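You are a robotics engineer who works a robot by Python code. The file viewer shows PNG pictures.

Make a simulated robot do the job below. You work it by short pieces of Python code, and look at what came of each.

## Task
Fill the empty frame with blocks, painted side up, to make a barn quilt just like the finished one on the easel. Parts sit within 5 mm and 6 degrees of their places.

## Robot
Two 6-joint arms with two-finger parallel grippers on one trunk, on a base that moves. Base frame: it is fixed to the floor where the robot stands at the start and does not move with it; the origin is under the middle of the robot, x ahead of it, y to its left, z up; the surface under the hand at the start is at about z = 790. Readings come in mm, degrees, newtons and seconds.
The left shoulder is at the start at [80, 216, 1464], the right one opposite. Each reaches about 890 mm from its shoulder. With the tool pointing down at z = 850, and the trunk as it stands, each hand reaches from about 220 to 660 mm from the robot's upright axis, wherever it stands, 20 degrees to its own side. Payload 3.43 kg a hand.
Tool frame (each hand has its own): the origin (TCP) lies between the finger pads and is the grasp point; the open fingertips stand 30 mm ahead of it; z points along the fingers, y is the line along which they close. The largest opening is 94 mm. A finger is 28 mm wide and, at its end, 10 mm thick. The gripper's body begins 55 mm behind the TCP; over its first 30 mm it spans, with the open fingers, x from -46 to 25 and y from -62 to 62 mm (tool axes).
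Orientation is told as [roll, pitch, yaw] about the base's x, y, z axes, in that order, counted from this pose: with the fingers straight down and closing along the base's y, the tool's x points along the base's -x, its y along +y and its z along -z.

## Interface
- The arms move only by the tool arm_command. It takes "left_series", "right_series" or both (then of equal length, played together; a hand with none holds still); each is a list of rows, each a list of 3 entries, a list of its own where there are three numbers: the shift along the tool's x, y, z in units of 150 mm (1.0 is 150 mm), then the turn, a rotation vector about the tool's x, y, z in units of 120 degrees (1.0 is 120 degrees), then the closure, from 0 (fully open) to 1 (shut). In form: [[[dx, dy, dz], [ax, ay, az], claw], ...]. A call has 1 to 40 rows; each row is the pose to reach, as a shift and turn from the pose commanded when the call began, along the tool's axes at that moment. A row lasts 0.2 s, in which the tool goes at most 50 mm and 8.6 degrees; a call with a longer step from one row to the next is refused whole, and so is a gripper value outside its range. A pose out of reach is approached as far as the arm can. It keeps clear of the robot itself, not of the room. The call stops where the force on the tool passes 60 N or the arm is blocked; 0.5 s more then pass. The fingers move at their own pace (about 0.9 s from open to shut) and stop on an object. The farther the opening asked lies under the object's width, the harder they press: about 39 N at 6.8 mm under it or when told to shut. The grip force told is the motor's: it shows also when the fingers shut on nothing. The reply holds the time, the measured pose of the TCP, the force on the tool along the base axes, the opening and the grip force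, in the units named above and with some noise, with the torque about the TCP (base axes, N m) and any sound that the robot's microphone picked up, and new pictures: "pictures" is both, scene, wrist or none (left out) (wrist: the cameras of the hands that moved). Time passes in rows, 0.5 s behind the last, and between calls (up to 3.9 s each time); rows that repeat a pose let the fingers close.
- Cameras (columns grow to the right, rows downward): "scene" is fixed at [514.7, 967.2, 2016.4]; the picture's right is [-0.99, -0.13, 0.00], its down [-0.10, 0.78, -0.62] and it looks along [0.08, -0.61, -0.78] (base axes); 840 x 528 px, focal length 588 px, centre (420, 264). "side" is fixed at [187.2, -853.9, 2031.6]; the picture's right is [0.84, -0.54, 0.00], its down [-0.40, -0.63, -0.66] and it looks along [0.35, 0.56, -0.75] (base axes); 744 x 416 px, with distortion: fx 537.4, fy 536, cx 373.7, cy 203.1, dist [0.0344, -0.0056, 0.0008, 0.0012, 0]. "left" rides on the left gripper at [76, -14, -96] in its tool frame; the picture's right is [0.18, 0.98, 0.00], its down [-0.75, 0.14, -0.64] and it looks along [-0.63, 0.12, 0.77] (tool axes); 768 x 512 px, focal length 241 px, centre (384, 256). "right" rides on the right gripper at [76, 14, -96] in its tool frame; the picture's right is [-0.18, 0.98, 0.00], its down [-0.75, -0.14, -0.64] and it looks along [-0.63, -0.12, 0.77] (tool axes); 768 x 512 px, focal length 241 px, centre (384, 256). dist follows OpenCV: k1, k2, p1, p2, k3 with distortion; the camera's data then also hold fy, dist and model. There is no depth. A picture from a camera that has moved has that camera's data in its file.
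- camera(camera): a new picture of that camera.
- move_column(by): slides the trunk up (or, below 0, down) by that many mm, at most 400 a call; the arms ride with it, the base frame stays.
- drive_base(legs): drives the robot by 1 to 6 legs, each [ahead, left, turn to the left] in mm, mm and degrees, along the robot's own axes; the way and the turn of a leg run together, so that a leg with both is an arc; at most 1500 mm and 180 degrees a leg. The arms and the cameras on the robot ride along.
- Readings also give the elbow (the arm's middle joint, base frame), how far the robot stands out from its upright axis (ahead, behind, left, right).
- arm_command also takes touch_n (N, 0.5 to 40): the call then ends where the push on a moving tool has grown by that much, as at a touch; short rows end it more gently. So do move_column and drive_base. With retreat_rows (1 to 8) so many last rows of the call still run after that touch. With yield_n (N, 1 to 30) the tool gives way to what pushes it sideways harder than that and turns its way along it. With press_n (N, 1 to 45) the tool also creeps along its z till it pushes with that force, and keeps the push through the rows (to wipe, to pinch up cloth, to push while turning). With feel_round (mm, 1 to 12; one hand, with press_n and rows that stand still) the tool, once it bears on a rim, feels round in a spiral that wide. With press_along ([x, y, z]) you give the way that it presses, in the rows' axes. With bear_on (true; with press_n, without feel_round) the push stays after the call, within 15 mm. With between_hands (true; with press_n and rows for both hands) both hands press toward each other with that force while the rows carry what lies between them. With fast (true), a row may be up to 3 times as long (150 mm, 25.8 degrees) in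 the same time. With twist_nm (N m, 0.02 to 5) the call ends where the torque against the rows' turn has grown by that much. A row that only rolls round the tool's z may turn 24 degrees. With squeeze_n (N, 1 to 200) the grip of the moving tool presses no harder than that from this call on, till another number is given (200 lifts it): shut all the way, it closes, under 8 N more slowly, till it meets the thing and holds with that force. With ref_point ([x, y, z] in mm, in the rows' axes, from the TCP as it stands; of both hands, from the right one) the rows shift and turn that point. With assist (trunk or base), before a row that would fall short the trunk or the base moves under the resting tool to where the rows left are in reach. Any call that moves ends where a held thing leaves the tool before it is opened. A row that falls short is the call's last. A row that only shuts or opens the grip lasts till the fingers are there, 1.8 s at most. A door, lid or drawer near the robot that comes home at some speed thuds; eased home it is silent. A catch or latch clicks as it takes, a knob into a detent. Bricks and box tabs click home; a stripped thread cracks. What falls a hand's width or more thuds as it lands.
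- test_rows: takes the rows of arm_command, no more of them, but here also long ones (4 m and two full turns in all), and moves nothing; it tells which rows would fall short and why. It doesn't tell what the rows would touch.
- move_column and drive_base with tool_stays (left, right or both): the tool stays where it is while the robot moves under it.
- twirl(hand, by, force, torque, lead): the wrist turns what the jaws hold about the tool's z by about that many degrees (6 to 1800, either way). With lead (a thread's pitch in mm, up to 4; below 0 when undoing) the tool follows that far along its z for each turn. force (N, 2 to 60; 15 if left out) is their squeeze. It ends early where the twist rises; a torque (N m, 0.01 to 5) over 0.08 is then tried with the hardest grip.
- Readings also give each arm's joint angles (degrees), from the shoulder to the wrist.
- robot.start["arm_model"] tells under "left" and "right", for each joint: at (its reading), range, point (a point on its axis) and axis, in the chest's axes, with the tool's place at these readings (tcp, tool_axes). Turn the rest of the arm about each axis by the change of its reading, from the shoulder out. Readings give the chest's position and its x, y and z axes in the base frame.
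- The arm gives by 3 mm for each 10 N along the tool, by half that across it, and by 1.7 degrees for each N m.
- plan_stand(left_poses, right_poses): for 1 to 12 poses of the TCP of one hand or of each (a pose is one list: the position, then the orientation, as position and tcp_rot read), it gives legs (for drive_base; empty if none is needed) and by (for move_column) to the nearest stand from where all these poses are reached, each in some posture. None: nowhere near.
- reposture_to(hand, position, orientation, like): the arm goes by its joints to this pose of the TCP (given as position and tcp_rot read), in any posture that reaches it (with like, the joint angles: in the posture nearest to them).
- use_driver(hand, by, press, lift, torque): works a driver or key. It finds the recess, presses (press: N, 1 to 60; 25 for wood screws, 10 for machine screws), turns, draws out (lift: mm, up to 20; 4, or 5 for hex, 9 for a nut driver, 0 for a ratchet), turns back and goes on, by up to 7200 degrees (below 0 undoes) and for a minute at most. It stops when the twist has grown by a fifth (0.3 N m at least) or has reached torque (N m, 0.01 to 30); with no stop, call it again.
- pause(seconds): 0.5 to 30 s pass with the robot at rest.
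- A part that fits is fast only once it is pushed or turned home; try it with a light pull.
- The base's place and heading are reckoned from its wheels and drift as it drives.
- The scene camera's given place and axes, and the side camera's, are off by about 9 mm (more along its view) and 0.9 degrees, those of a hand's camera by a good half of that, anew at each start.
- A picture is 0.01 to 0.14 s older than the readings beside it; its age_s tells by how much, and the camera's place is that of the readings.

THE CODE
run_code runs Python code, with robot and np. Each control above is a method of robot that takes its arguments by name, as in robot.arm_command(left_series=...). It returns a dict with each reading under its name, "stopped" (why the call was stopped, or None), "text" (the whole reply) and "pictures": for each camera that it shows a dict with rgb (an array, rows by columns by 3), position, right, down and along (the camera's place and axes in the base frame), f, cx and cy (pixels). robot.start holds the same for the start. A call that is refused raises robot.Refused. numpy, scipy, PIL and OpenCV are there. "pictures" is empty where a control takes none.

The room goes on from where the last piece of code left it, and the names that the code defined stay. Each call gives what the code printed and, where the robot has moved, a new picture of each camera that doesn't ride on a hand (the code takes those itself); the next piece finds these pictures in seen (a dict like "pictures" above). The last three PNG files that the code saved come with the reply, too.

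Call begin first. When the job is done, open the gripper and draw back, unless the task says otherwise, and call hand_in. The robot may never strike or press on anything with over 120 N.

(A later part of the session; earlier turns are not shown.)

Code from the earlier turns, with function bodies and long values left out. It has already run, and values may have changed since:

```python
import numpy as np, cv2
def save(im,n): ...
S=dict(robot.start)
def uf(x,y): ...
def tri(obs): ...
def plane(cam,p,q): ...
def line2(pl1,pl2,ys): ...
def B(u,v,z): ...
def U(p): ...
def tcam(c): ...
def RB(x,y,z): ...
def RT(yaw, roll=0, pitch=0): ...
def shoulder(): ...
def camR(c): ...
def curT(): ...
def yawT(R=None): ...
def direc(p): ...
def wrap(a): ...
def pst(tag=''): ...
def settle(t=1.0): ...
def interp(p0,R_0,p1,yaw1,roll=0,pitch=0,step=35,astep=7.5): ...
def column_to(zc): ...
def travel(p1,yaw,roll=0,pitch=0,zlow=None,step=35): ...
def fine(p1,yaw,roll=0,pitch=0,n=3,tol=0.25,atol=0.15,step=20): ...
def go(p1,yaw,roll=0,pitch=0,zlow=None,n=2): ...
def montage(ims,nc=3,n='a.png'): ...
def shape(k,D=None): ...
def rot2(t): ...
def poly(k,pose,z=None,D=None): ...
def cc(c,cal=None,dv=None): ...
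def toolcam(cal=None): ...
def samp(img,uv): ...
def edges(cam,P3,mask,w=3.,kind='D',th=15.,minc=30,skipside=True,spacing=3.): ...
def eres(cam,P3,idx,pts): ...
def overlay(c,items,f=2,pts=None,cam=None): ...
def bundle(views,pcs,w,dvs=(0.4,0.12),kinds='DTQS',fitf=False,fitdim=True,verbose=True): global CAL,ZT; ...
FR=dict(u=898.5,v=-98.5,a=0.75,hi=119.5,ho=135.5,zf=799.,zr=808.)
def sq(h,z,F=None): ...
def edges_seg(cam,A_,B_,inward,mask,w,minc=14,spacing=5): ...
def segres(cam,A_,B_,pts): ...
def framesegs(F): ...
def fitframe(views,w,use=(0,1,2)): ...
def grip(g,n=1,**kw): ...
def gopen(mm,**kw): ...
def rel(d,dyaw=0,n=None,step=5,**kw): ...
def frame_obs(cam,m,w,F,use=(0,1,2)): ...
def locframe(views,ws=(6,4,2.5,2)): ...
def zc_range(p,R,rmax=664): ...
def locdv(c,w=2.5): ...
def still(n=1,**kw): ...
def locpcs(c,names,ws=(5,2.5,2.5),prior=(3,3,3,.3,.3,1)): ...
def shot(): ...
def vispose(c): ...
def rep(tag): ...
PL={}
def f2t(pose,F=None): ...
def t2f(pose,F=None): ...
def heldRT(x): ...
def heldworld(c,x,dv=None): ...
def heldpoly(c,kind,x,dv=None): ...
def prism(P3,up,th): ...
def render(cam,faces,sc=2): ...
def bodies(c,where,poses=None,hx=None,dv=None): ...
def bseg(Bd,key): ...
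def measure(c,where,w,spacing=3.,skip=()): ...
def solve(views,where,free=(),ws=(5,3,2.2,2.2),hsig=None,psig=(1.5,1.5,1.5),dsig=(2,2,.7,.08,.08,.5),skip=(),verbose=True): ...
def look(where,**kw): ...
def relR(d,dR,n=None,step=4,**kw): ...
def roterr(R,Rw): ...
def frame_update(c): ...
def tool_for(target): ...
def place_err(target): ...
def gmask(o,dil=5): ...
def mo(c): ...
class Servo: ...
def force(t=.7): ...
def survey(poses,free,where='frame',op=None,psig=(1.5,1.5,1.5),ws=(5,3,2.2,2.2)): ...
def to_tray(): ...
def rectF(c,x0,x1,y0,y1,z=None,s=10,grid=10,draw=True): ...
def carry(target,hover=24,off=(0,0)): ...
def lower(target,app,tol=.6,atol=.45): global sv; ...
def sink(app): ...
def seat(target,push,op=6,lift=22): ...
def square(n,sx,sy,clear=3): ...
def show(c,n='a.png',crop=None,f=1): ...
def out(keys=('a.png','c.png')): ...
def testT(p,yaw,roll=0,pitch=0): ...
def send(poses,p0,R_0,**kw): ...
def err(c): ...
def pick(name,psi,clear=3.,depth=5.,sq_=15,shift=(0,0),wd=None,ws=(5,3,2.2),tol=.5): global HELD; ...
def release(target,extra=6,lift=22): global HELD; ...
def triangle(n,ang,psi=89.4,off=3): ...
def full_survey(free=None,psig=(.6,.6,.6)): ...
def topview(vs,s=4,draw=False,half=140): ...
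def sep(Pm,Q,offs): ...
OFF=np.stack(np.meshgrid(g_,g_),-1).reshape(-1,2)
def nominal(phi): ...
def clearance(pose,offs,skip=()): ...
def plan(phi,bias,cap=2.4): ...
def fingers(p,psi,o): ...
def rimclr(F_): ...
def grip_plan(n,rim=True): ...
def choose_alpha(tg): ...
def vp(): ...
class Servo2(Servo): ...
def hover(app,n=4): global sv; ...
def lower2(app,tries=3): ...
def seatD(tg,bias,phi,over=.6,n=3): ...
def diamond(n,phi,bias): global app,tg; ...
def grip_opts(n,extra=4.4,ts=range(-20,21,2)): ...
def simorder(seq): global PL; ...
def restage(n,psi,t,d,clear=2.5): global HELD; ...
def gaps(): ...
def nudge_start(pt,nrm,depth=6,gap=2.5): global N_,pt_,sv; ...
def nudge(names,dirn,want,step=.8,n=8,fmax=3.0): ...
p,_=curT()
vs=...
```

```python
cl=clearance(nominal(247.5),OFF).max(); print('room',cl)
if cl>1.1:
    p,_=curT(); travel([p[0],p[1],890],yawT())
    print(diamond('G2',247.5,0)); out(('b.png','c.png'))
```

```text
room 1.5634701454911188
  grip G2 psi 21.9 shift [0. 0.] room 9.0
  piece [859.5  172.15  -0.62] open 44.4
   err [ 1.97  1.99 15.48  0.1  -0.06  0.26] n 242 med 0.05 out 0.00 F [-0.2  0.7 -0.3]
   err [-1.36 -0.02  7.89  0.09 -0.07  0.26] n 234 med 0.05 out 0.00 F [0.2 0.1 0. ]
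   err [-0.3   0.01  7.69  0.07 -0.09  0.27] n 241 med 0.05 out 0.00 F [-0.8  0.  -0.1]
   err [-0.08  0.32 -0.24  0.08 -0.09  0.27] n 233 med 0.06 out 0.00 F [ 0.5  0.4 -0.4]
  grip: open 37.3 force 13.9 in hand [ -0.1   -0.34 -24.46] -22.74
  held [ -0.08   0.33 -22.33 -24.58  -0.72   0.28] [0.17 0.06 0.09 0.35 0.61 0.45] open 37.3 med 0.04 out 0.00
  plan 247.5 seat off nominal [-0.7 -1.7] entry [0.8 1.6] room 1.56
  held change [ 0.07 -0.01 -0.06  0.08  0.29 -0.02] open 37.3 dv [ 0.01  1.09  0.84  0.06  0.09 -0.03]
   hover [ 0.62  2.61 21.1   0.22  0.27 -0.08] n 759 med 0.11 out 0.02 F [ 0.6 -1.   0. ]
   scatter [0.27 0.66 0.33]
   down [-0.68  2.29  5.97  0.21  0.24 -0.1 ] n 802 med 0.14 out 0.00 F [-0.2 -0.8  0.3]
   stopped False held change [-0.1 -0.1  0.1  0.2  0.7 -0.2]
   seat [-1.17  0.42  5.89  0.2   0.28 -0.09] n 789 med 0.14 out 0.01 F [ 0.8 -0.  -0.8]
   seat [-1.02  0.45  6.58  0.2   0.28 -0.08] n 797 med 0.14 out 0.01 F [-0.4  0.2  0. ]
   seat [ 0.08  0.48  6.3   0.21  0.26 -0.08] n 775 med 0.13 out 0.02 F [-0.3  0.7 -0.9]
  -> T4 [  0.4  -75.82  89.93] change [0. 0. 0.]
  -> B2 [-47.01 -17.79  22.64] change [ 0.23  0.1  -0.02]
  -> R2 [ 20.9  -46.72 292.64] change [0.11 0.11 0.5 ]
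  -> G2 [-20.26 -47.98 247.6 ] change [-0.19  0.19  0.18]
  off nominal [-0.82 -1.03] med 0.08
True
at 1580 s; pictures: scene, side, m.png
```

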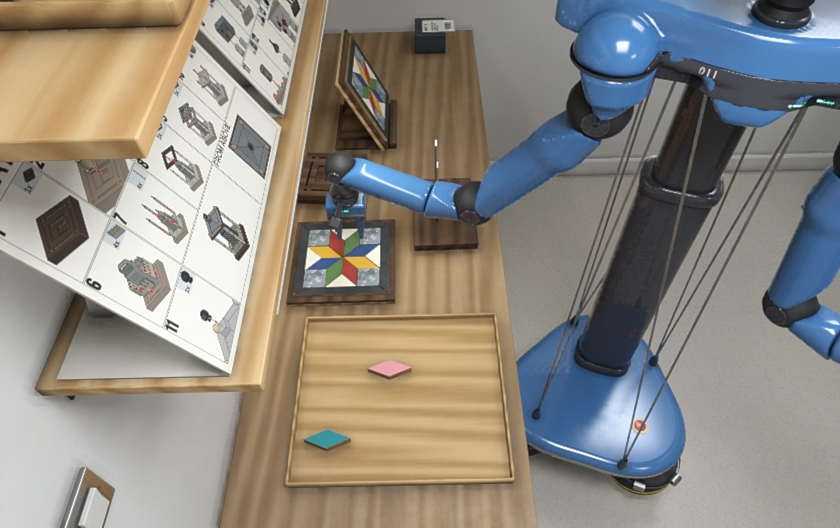

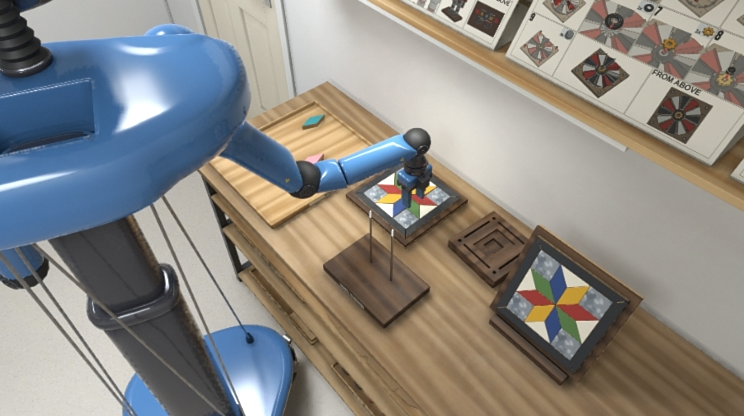

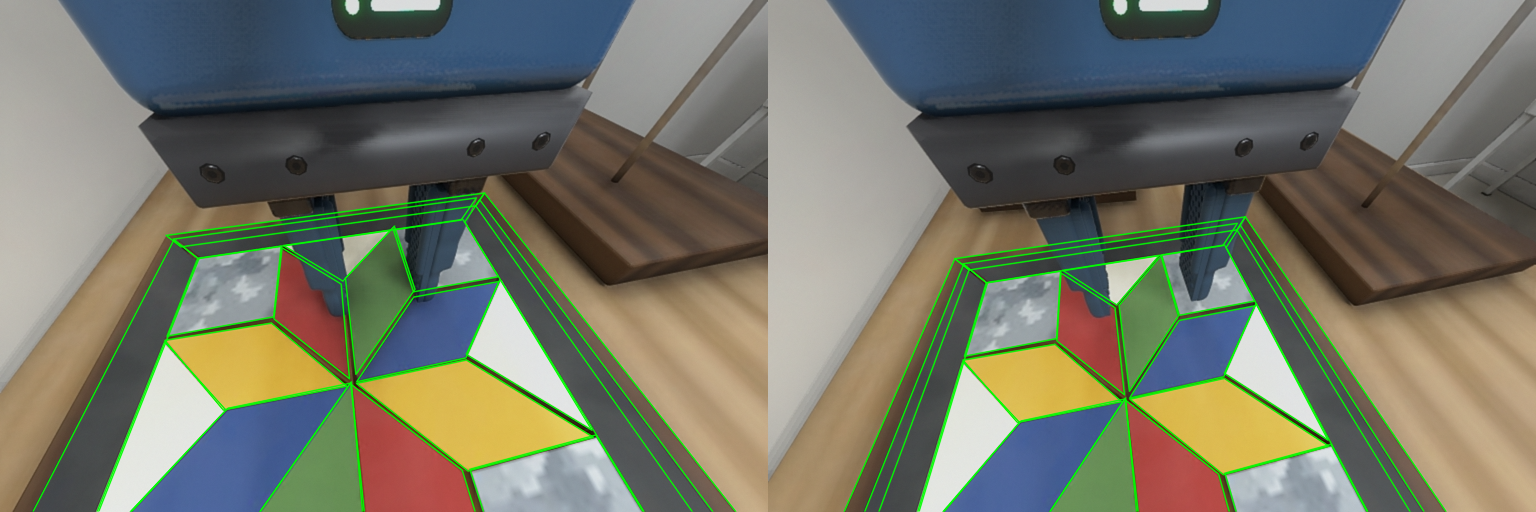

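```python
p,_=curT(); travel([p[0],p[1],890],yawT()); gopen(20)
vs=full_survey(); save(topview(vs),'a.png')
a=55.; h=a*(1+np.sqrt(.5))
nom={'Y1':nominal(337.5),'B1':nominal(22.5),'G1':nominal(67.5),'R1':nominal(112.5),'Y2':nominal(157.5),'B2':nominal(202.5),'G2':nominal(247.5),'R2':nominal(292.5)}
for n,(k,p) in PL.items():
    if k=='D': q=nom[n]; da=(p[2]-q[2]+90)%180-90
    else:
        da=(p[2]+45)%90-45
        if k=='Q': q=np.sign(p[:2])*(h-a/2)
        else:
            i=np.argmax(np.abs(p[:2])); q=np.zeros(2); q[i]=np.sign(p[i])*((h-a*np.sqrt(.5)/2) if k=='T' else h+12)
    print(n,'off %.1f mm, %.1f deg'%(np.linalg.norm(p[:2]-q[:2]),da))
print([np.round(c['dv'],2) for c in vs])
```

```text
fit n 2988 med 0.09 out 0.00 dv [ 1.12  0.1   0.03  0.03 -0.08  0.08] sd [0.08 0.08 0.05 0.04 0.03 0.03]
   S1 [105.93  -0.     0.12] sd [0.05 0.6  0.04]
   S2 [-106.53    1.75  180.08] sd [0.05 0.16 0.05]
   S3 [  0.2  106.4   89.95] sd [0.6  0.06 0.05]
   S4 [   1.   -106.44  -89.94] sd [0.15 0.06 0.05]
   Q1 [ 67.63 -67.39  90.33] sd [0.6  0.07 0.14]
   Q2 [67.67 67.47 90.1 ] sd [0.6 0.6 0.6]
   Q3 [-67.38 -67.7   89.91] sd [0.6  0.08 0.18]
   Q4 [-67.4   67.29  89.96] sd [0.09 0.6  0.24]
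   T3 [ 75.6    1.4  180.05] sd [0.6 0.6 0.6]
   T4 [  0.34 -75.84  89.98] sd [0.08 0.07 0.16]
   T2 [ -0.08  75.41 -90.12] sd [0.43 0.43 0.19]
   T1 [-75.3   -0.3   -0.28] sd [0.43 0.43 0.17]
   Y1 [ 49.33 -17.6  336.44] sd [0.1  0.08 0.09]
   B1 [48.1  20.04 21.94] sd [0.6 0.6 0.6]
   G1 [20.78 46.99 66.94] sd [0.44 0.43 0.27]
   R1 [-18.15  48.08 -67.16] sd [0.08 0.13 0.14]
   Y2 [-47.11  21.18 -22.57] sd [0.43 0.43 0.08]
   B2 [-47.32 -17.72  22.61] sd [0.09 0.08 0.1 ]
   R2 [ 21.27 -46.66 293.01] sd [0.07 0.08 0.08]
   G2 [-20.49 -47.87 247.55] sd [0.08 0.09 0.1 ]
S1 off 0.0 mm, 0.1 deg
S2 off 1.9 mm, 0.1 deg
S3 off 0.6 mm, -0.1 deg
S4 off 1.1 mm, 0.1 deg
Q1 off 1.6 mm, 0.3 deg
Q2 off 1.7 mm, 0.1 deg
Q3 off 1.6 mm, -0.1 deg
Q4 off 1.3 mm, -0.0 deg
T3 off 1.8 mm, 0.1 deg
T4 off 1.4 mm, -0.0 deg
T2 off 1.0 mm, -0.1 deg
T1 off 0.9 mm, -0.3 deg
Y1 off 3.0 mm, -1.1 deg
B1 off 1.3 mm, -0.6 deg
G1 off 1.3 mm, -0.6 deg
R1 off 1.7 mm, 0.3 deg
Y2 off 1.7 mm, -0.1 deg
B2 off 1.8 mm, 0.1 deg
R2 off 1.8 mm, 0.5 deg
G2 off 1.4 mm, 0.0 deg
[array([-0.34,  0.87, -0.35,  0.04, -0.01, -0.02]), array([-0.62,  0.2 ,  0.31,  0.07,  0.02, -0.  ]), array([-0.1 ,  0.76,  0.13,  0.06, -0.01, -0.03]), array([ 1.12,  0.1 ,  0.03,  0.03, -0.08,  0.08])]
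at 1602 s; pictures: scene, side, a.png
```

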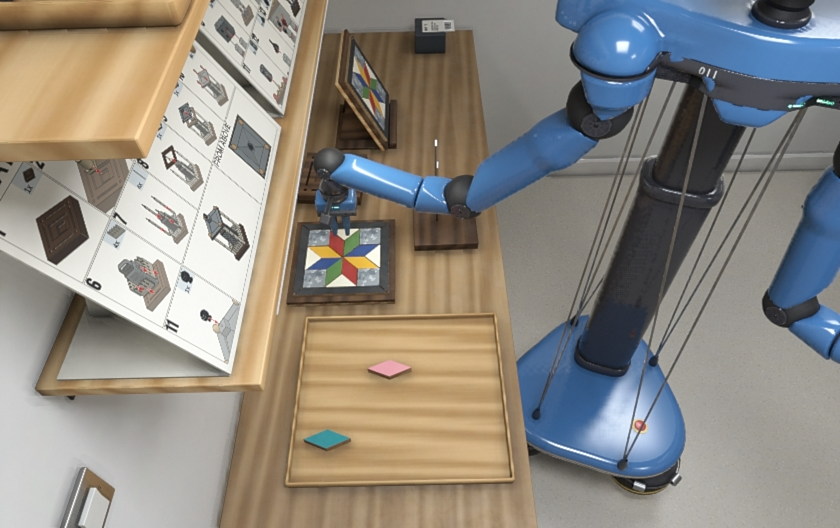

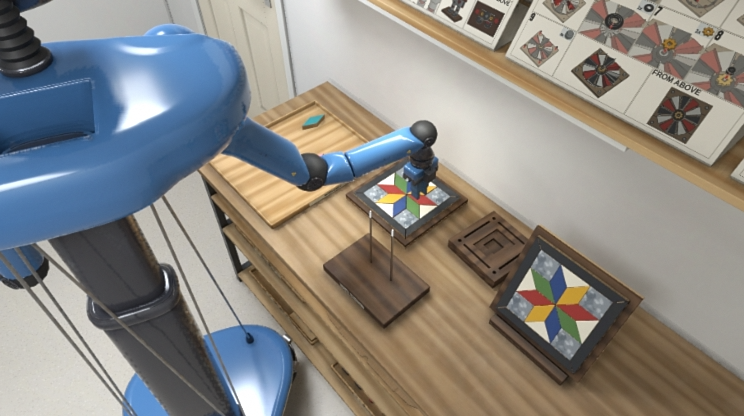

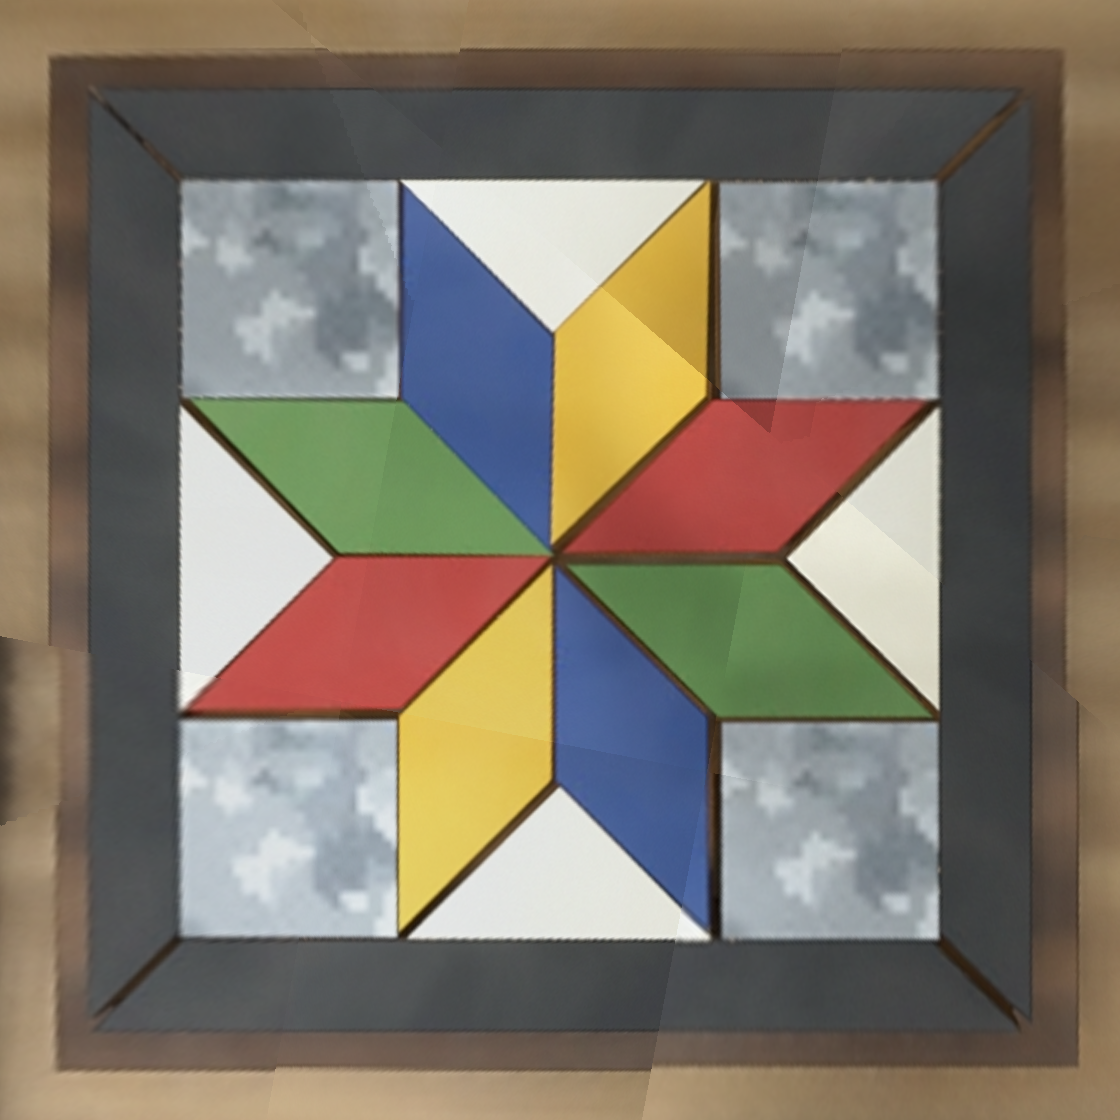

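```python
travel([850,-60,900],0); travel([780,130,930],0); gopen(94); travel([720,250,1000],10); settle(1); pst()
sd=robot.camera(camera='side')['pictures']['side']; im=sd['rgb']
from PIL import Image
Image.fromarray(cv2.resize(im[210:400,470:660],None,fx=5,fy=5,interpolation=cv2.INTER_CUBIC)).save('e.png')
Image.fromarray(cv2.resize(im[140:260,335:480],None,fx=6,fy=6,interpolation=cv2.INTER_CUBIC)).save('f.png')
```

```text
p [719.7 249.2 999.3] rpy [ 0.2  0.3 10.2] F [0.5 0.3 0.6] open 93.6 gf 0.1 zc 1479.9 q [39.8, 13.1, 0.0, 96.3, 0.3, -109.6, 19.6] stop None
at 1618 s; pictures: scene, side, e.png, f.png
```

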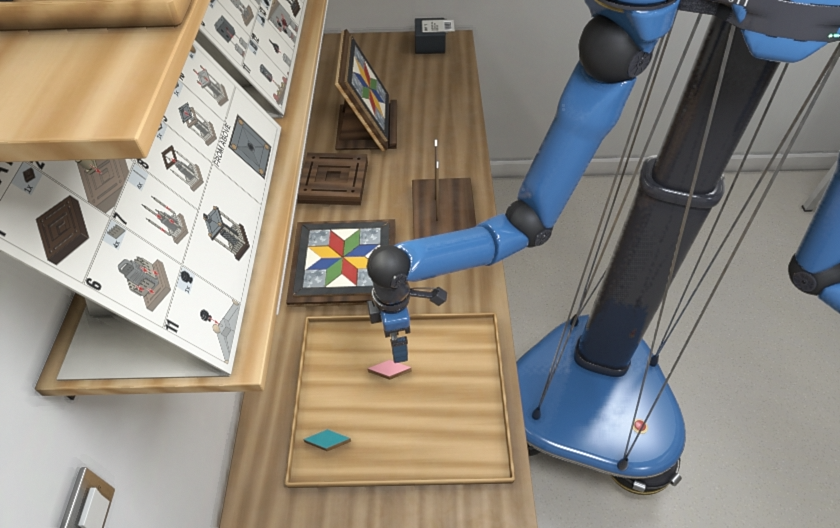

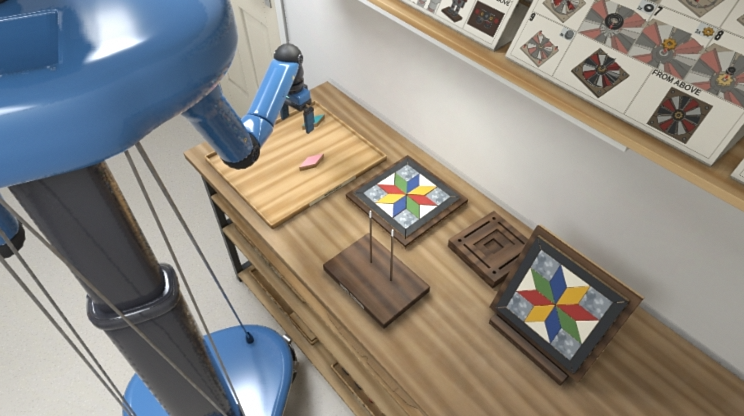

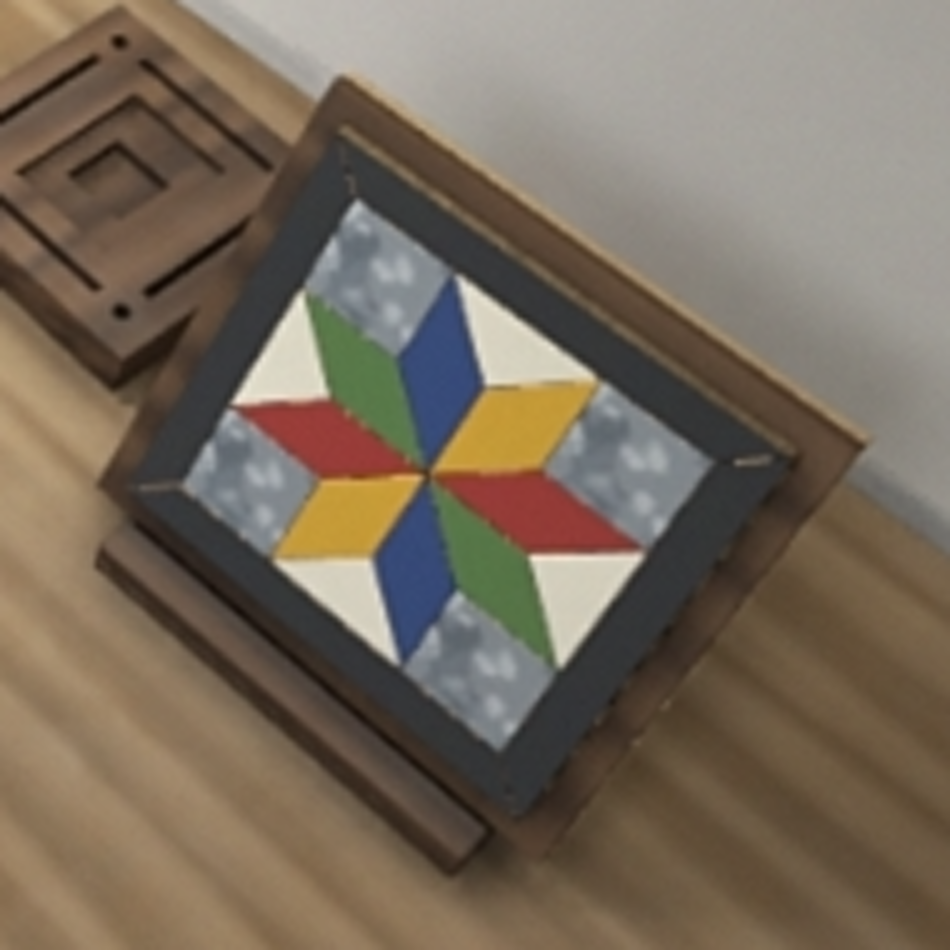

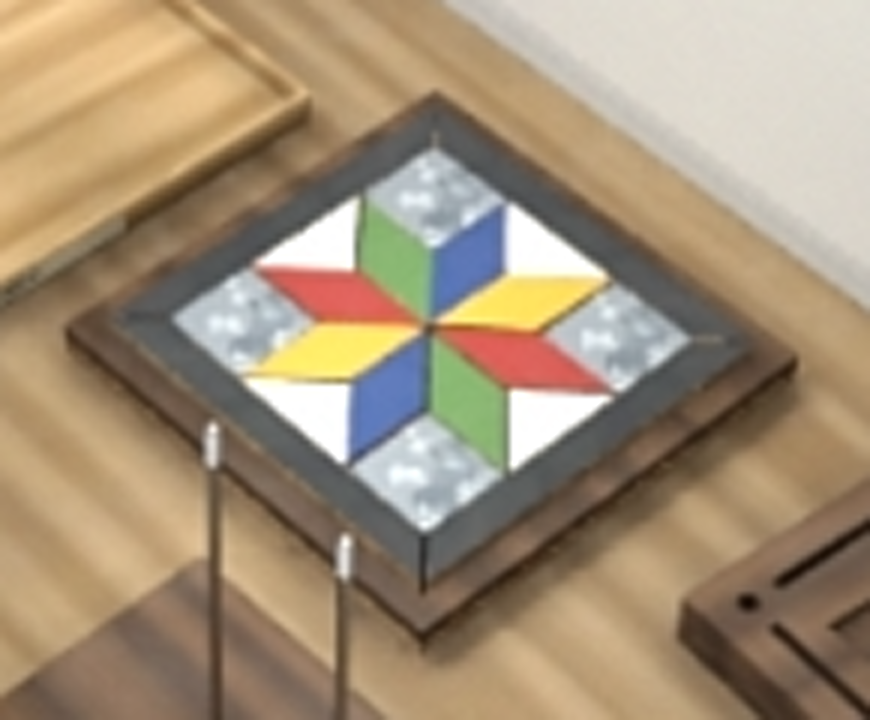

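Request:
hand_in()

```text
Handed in.
```

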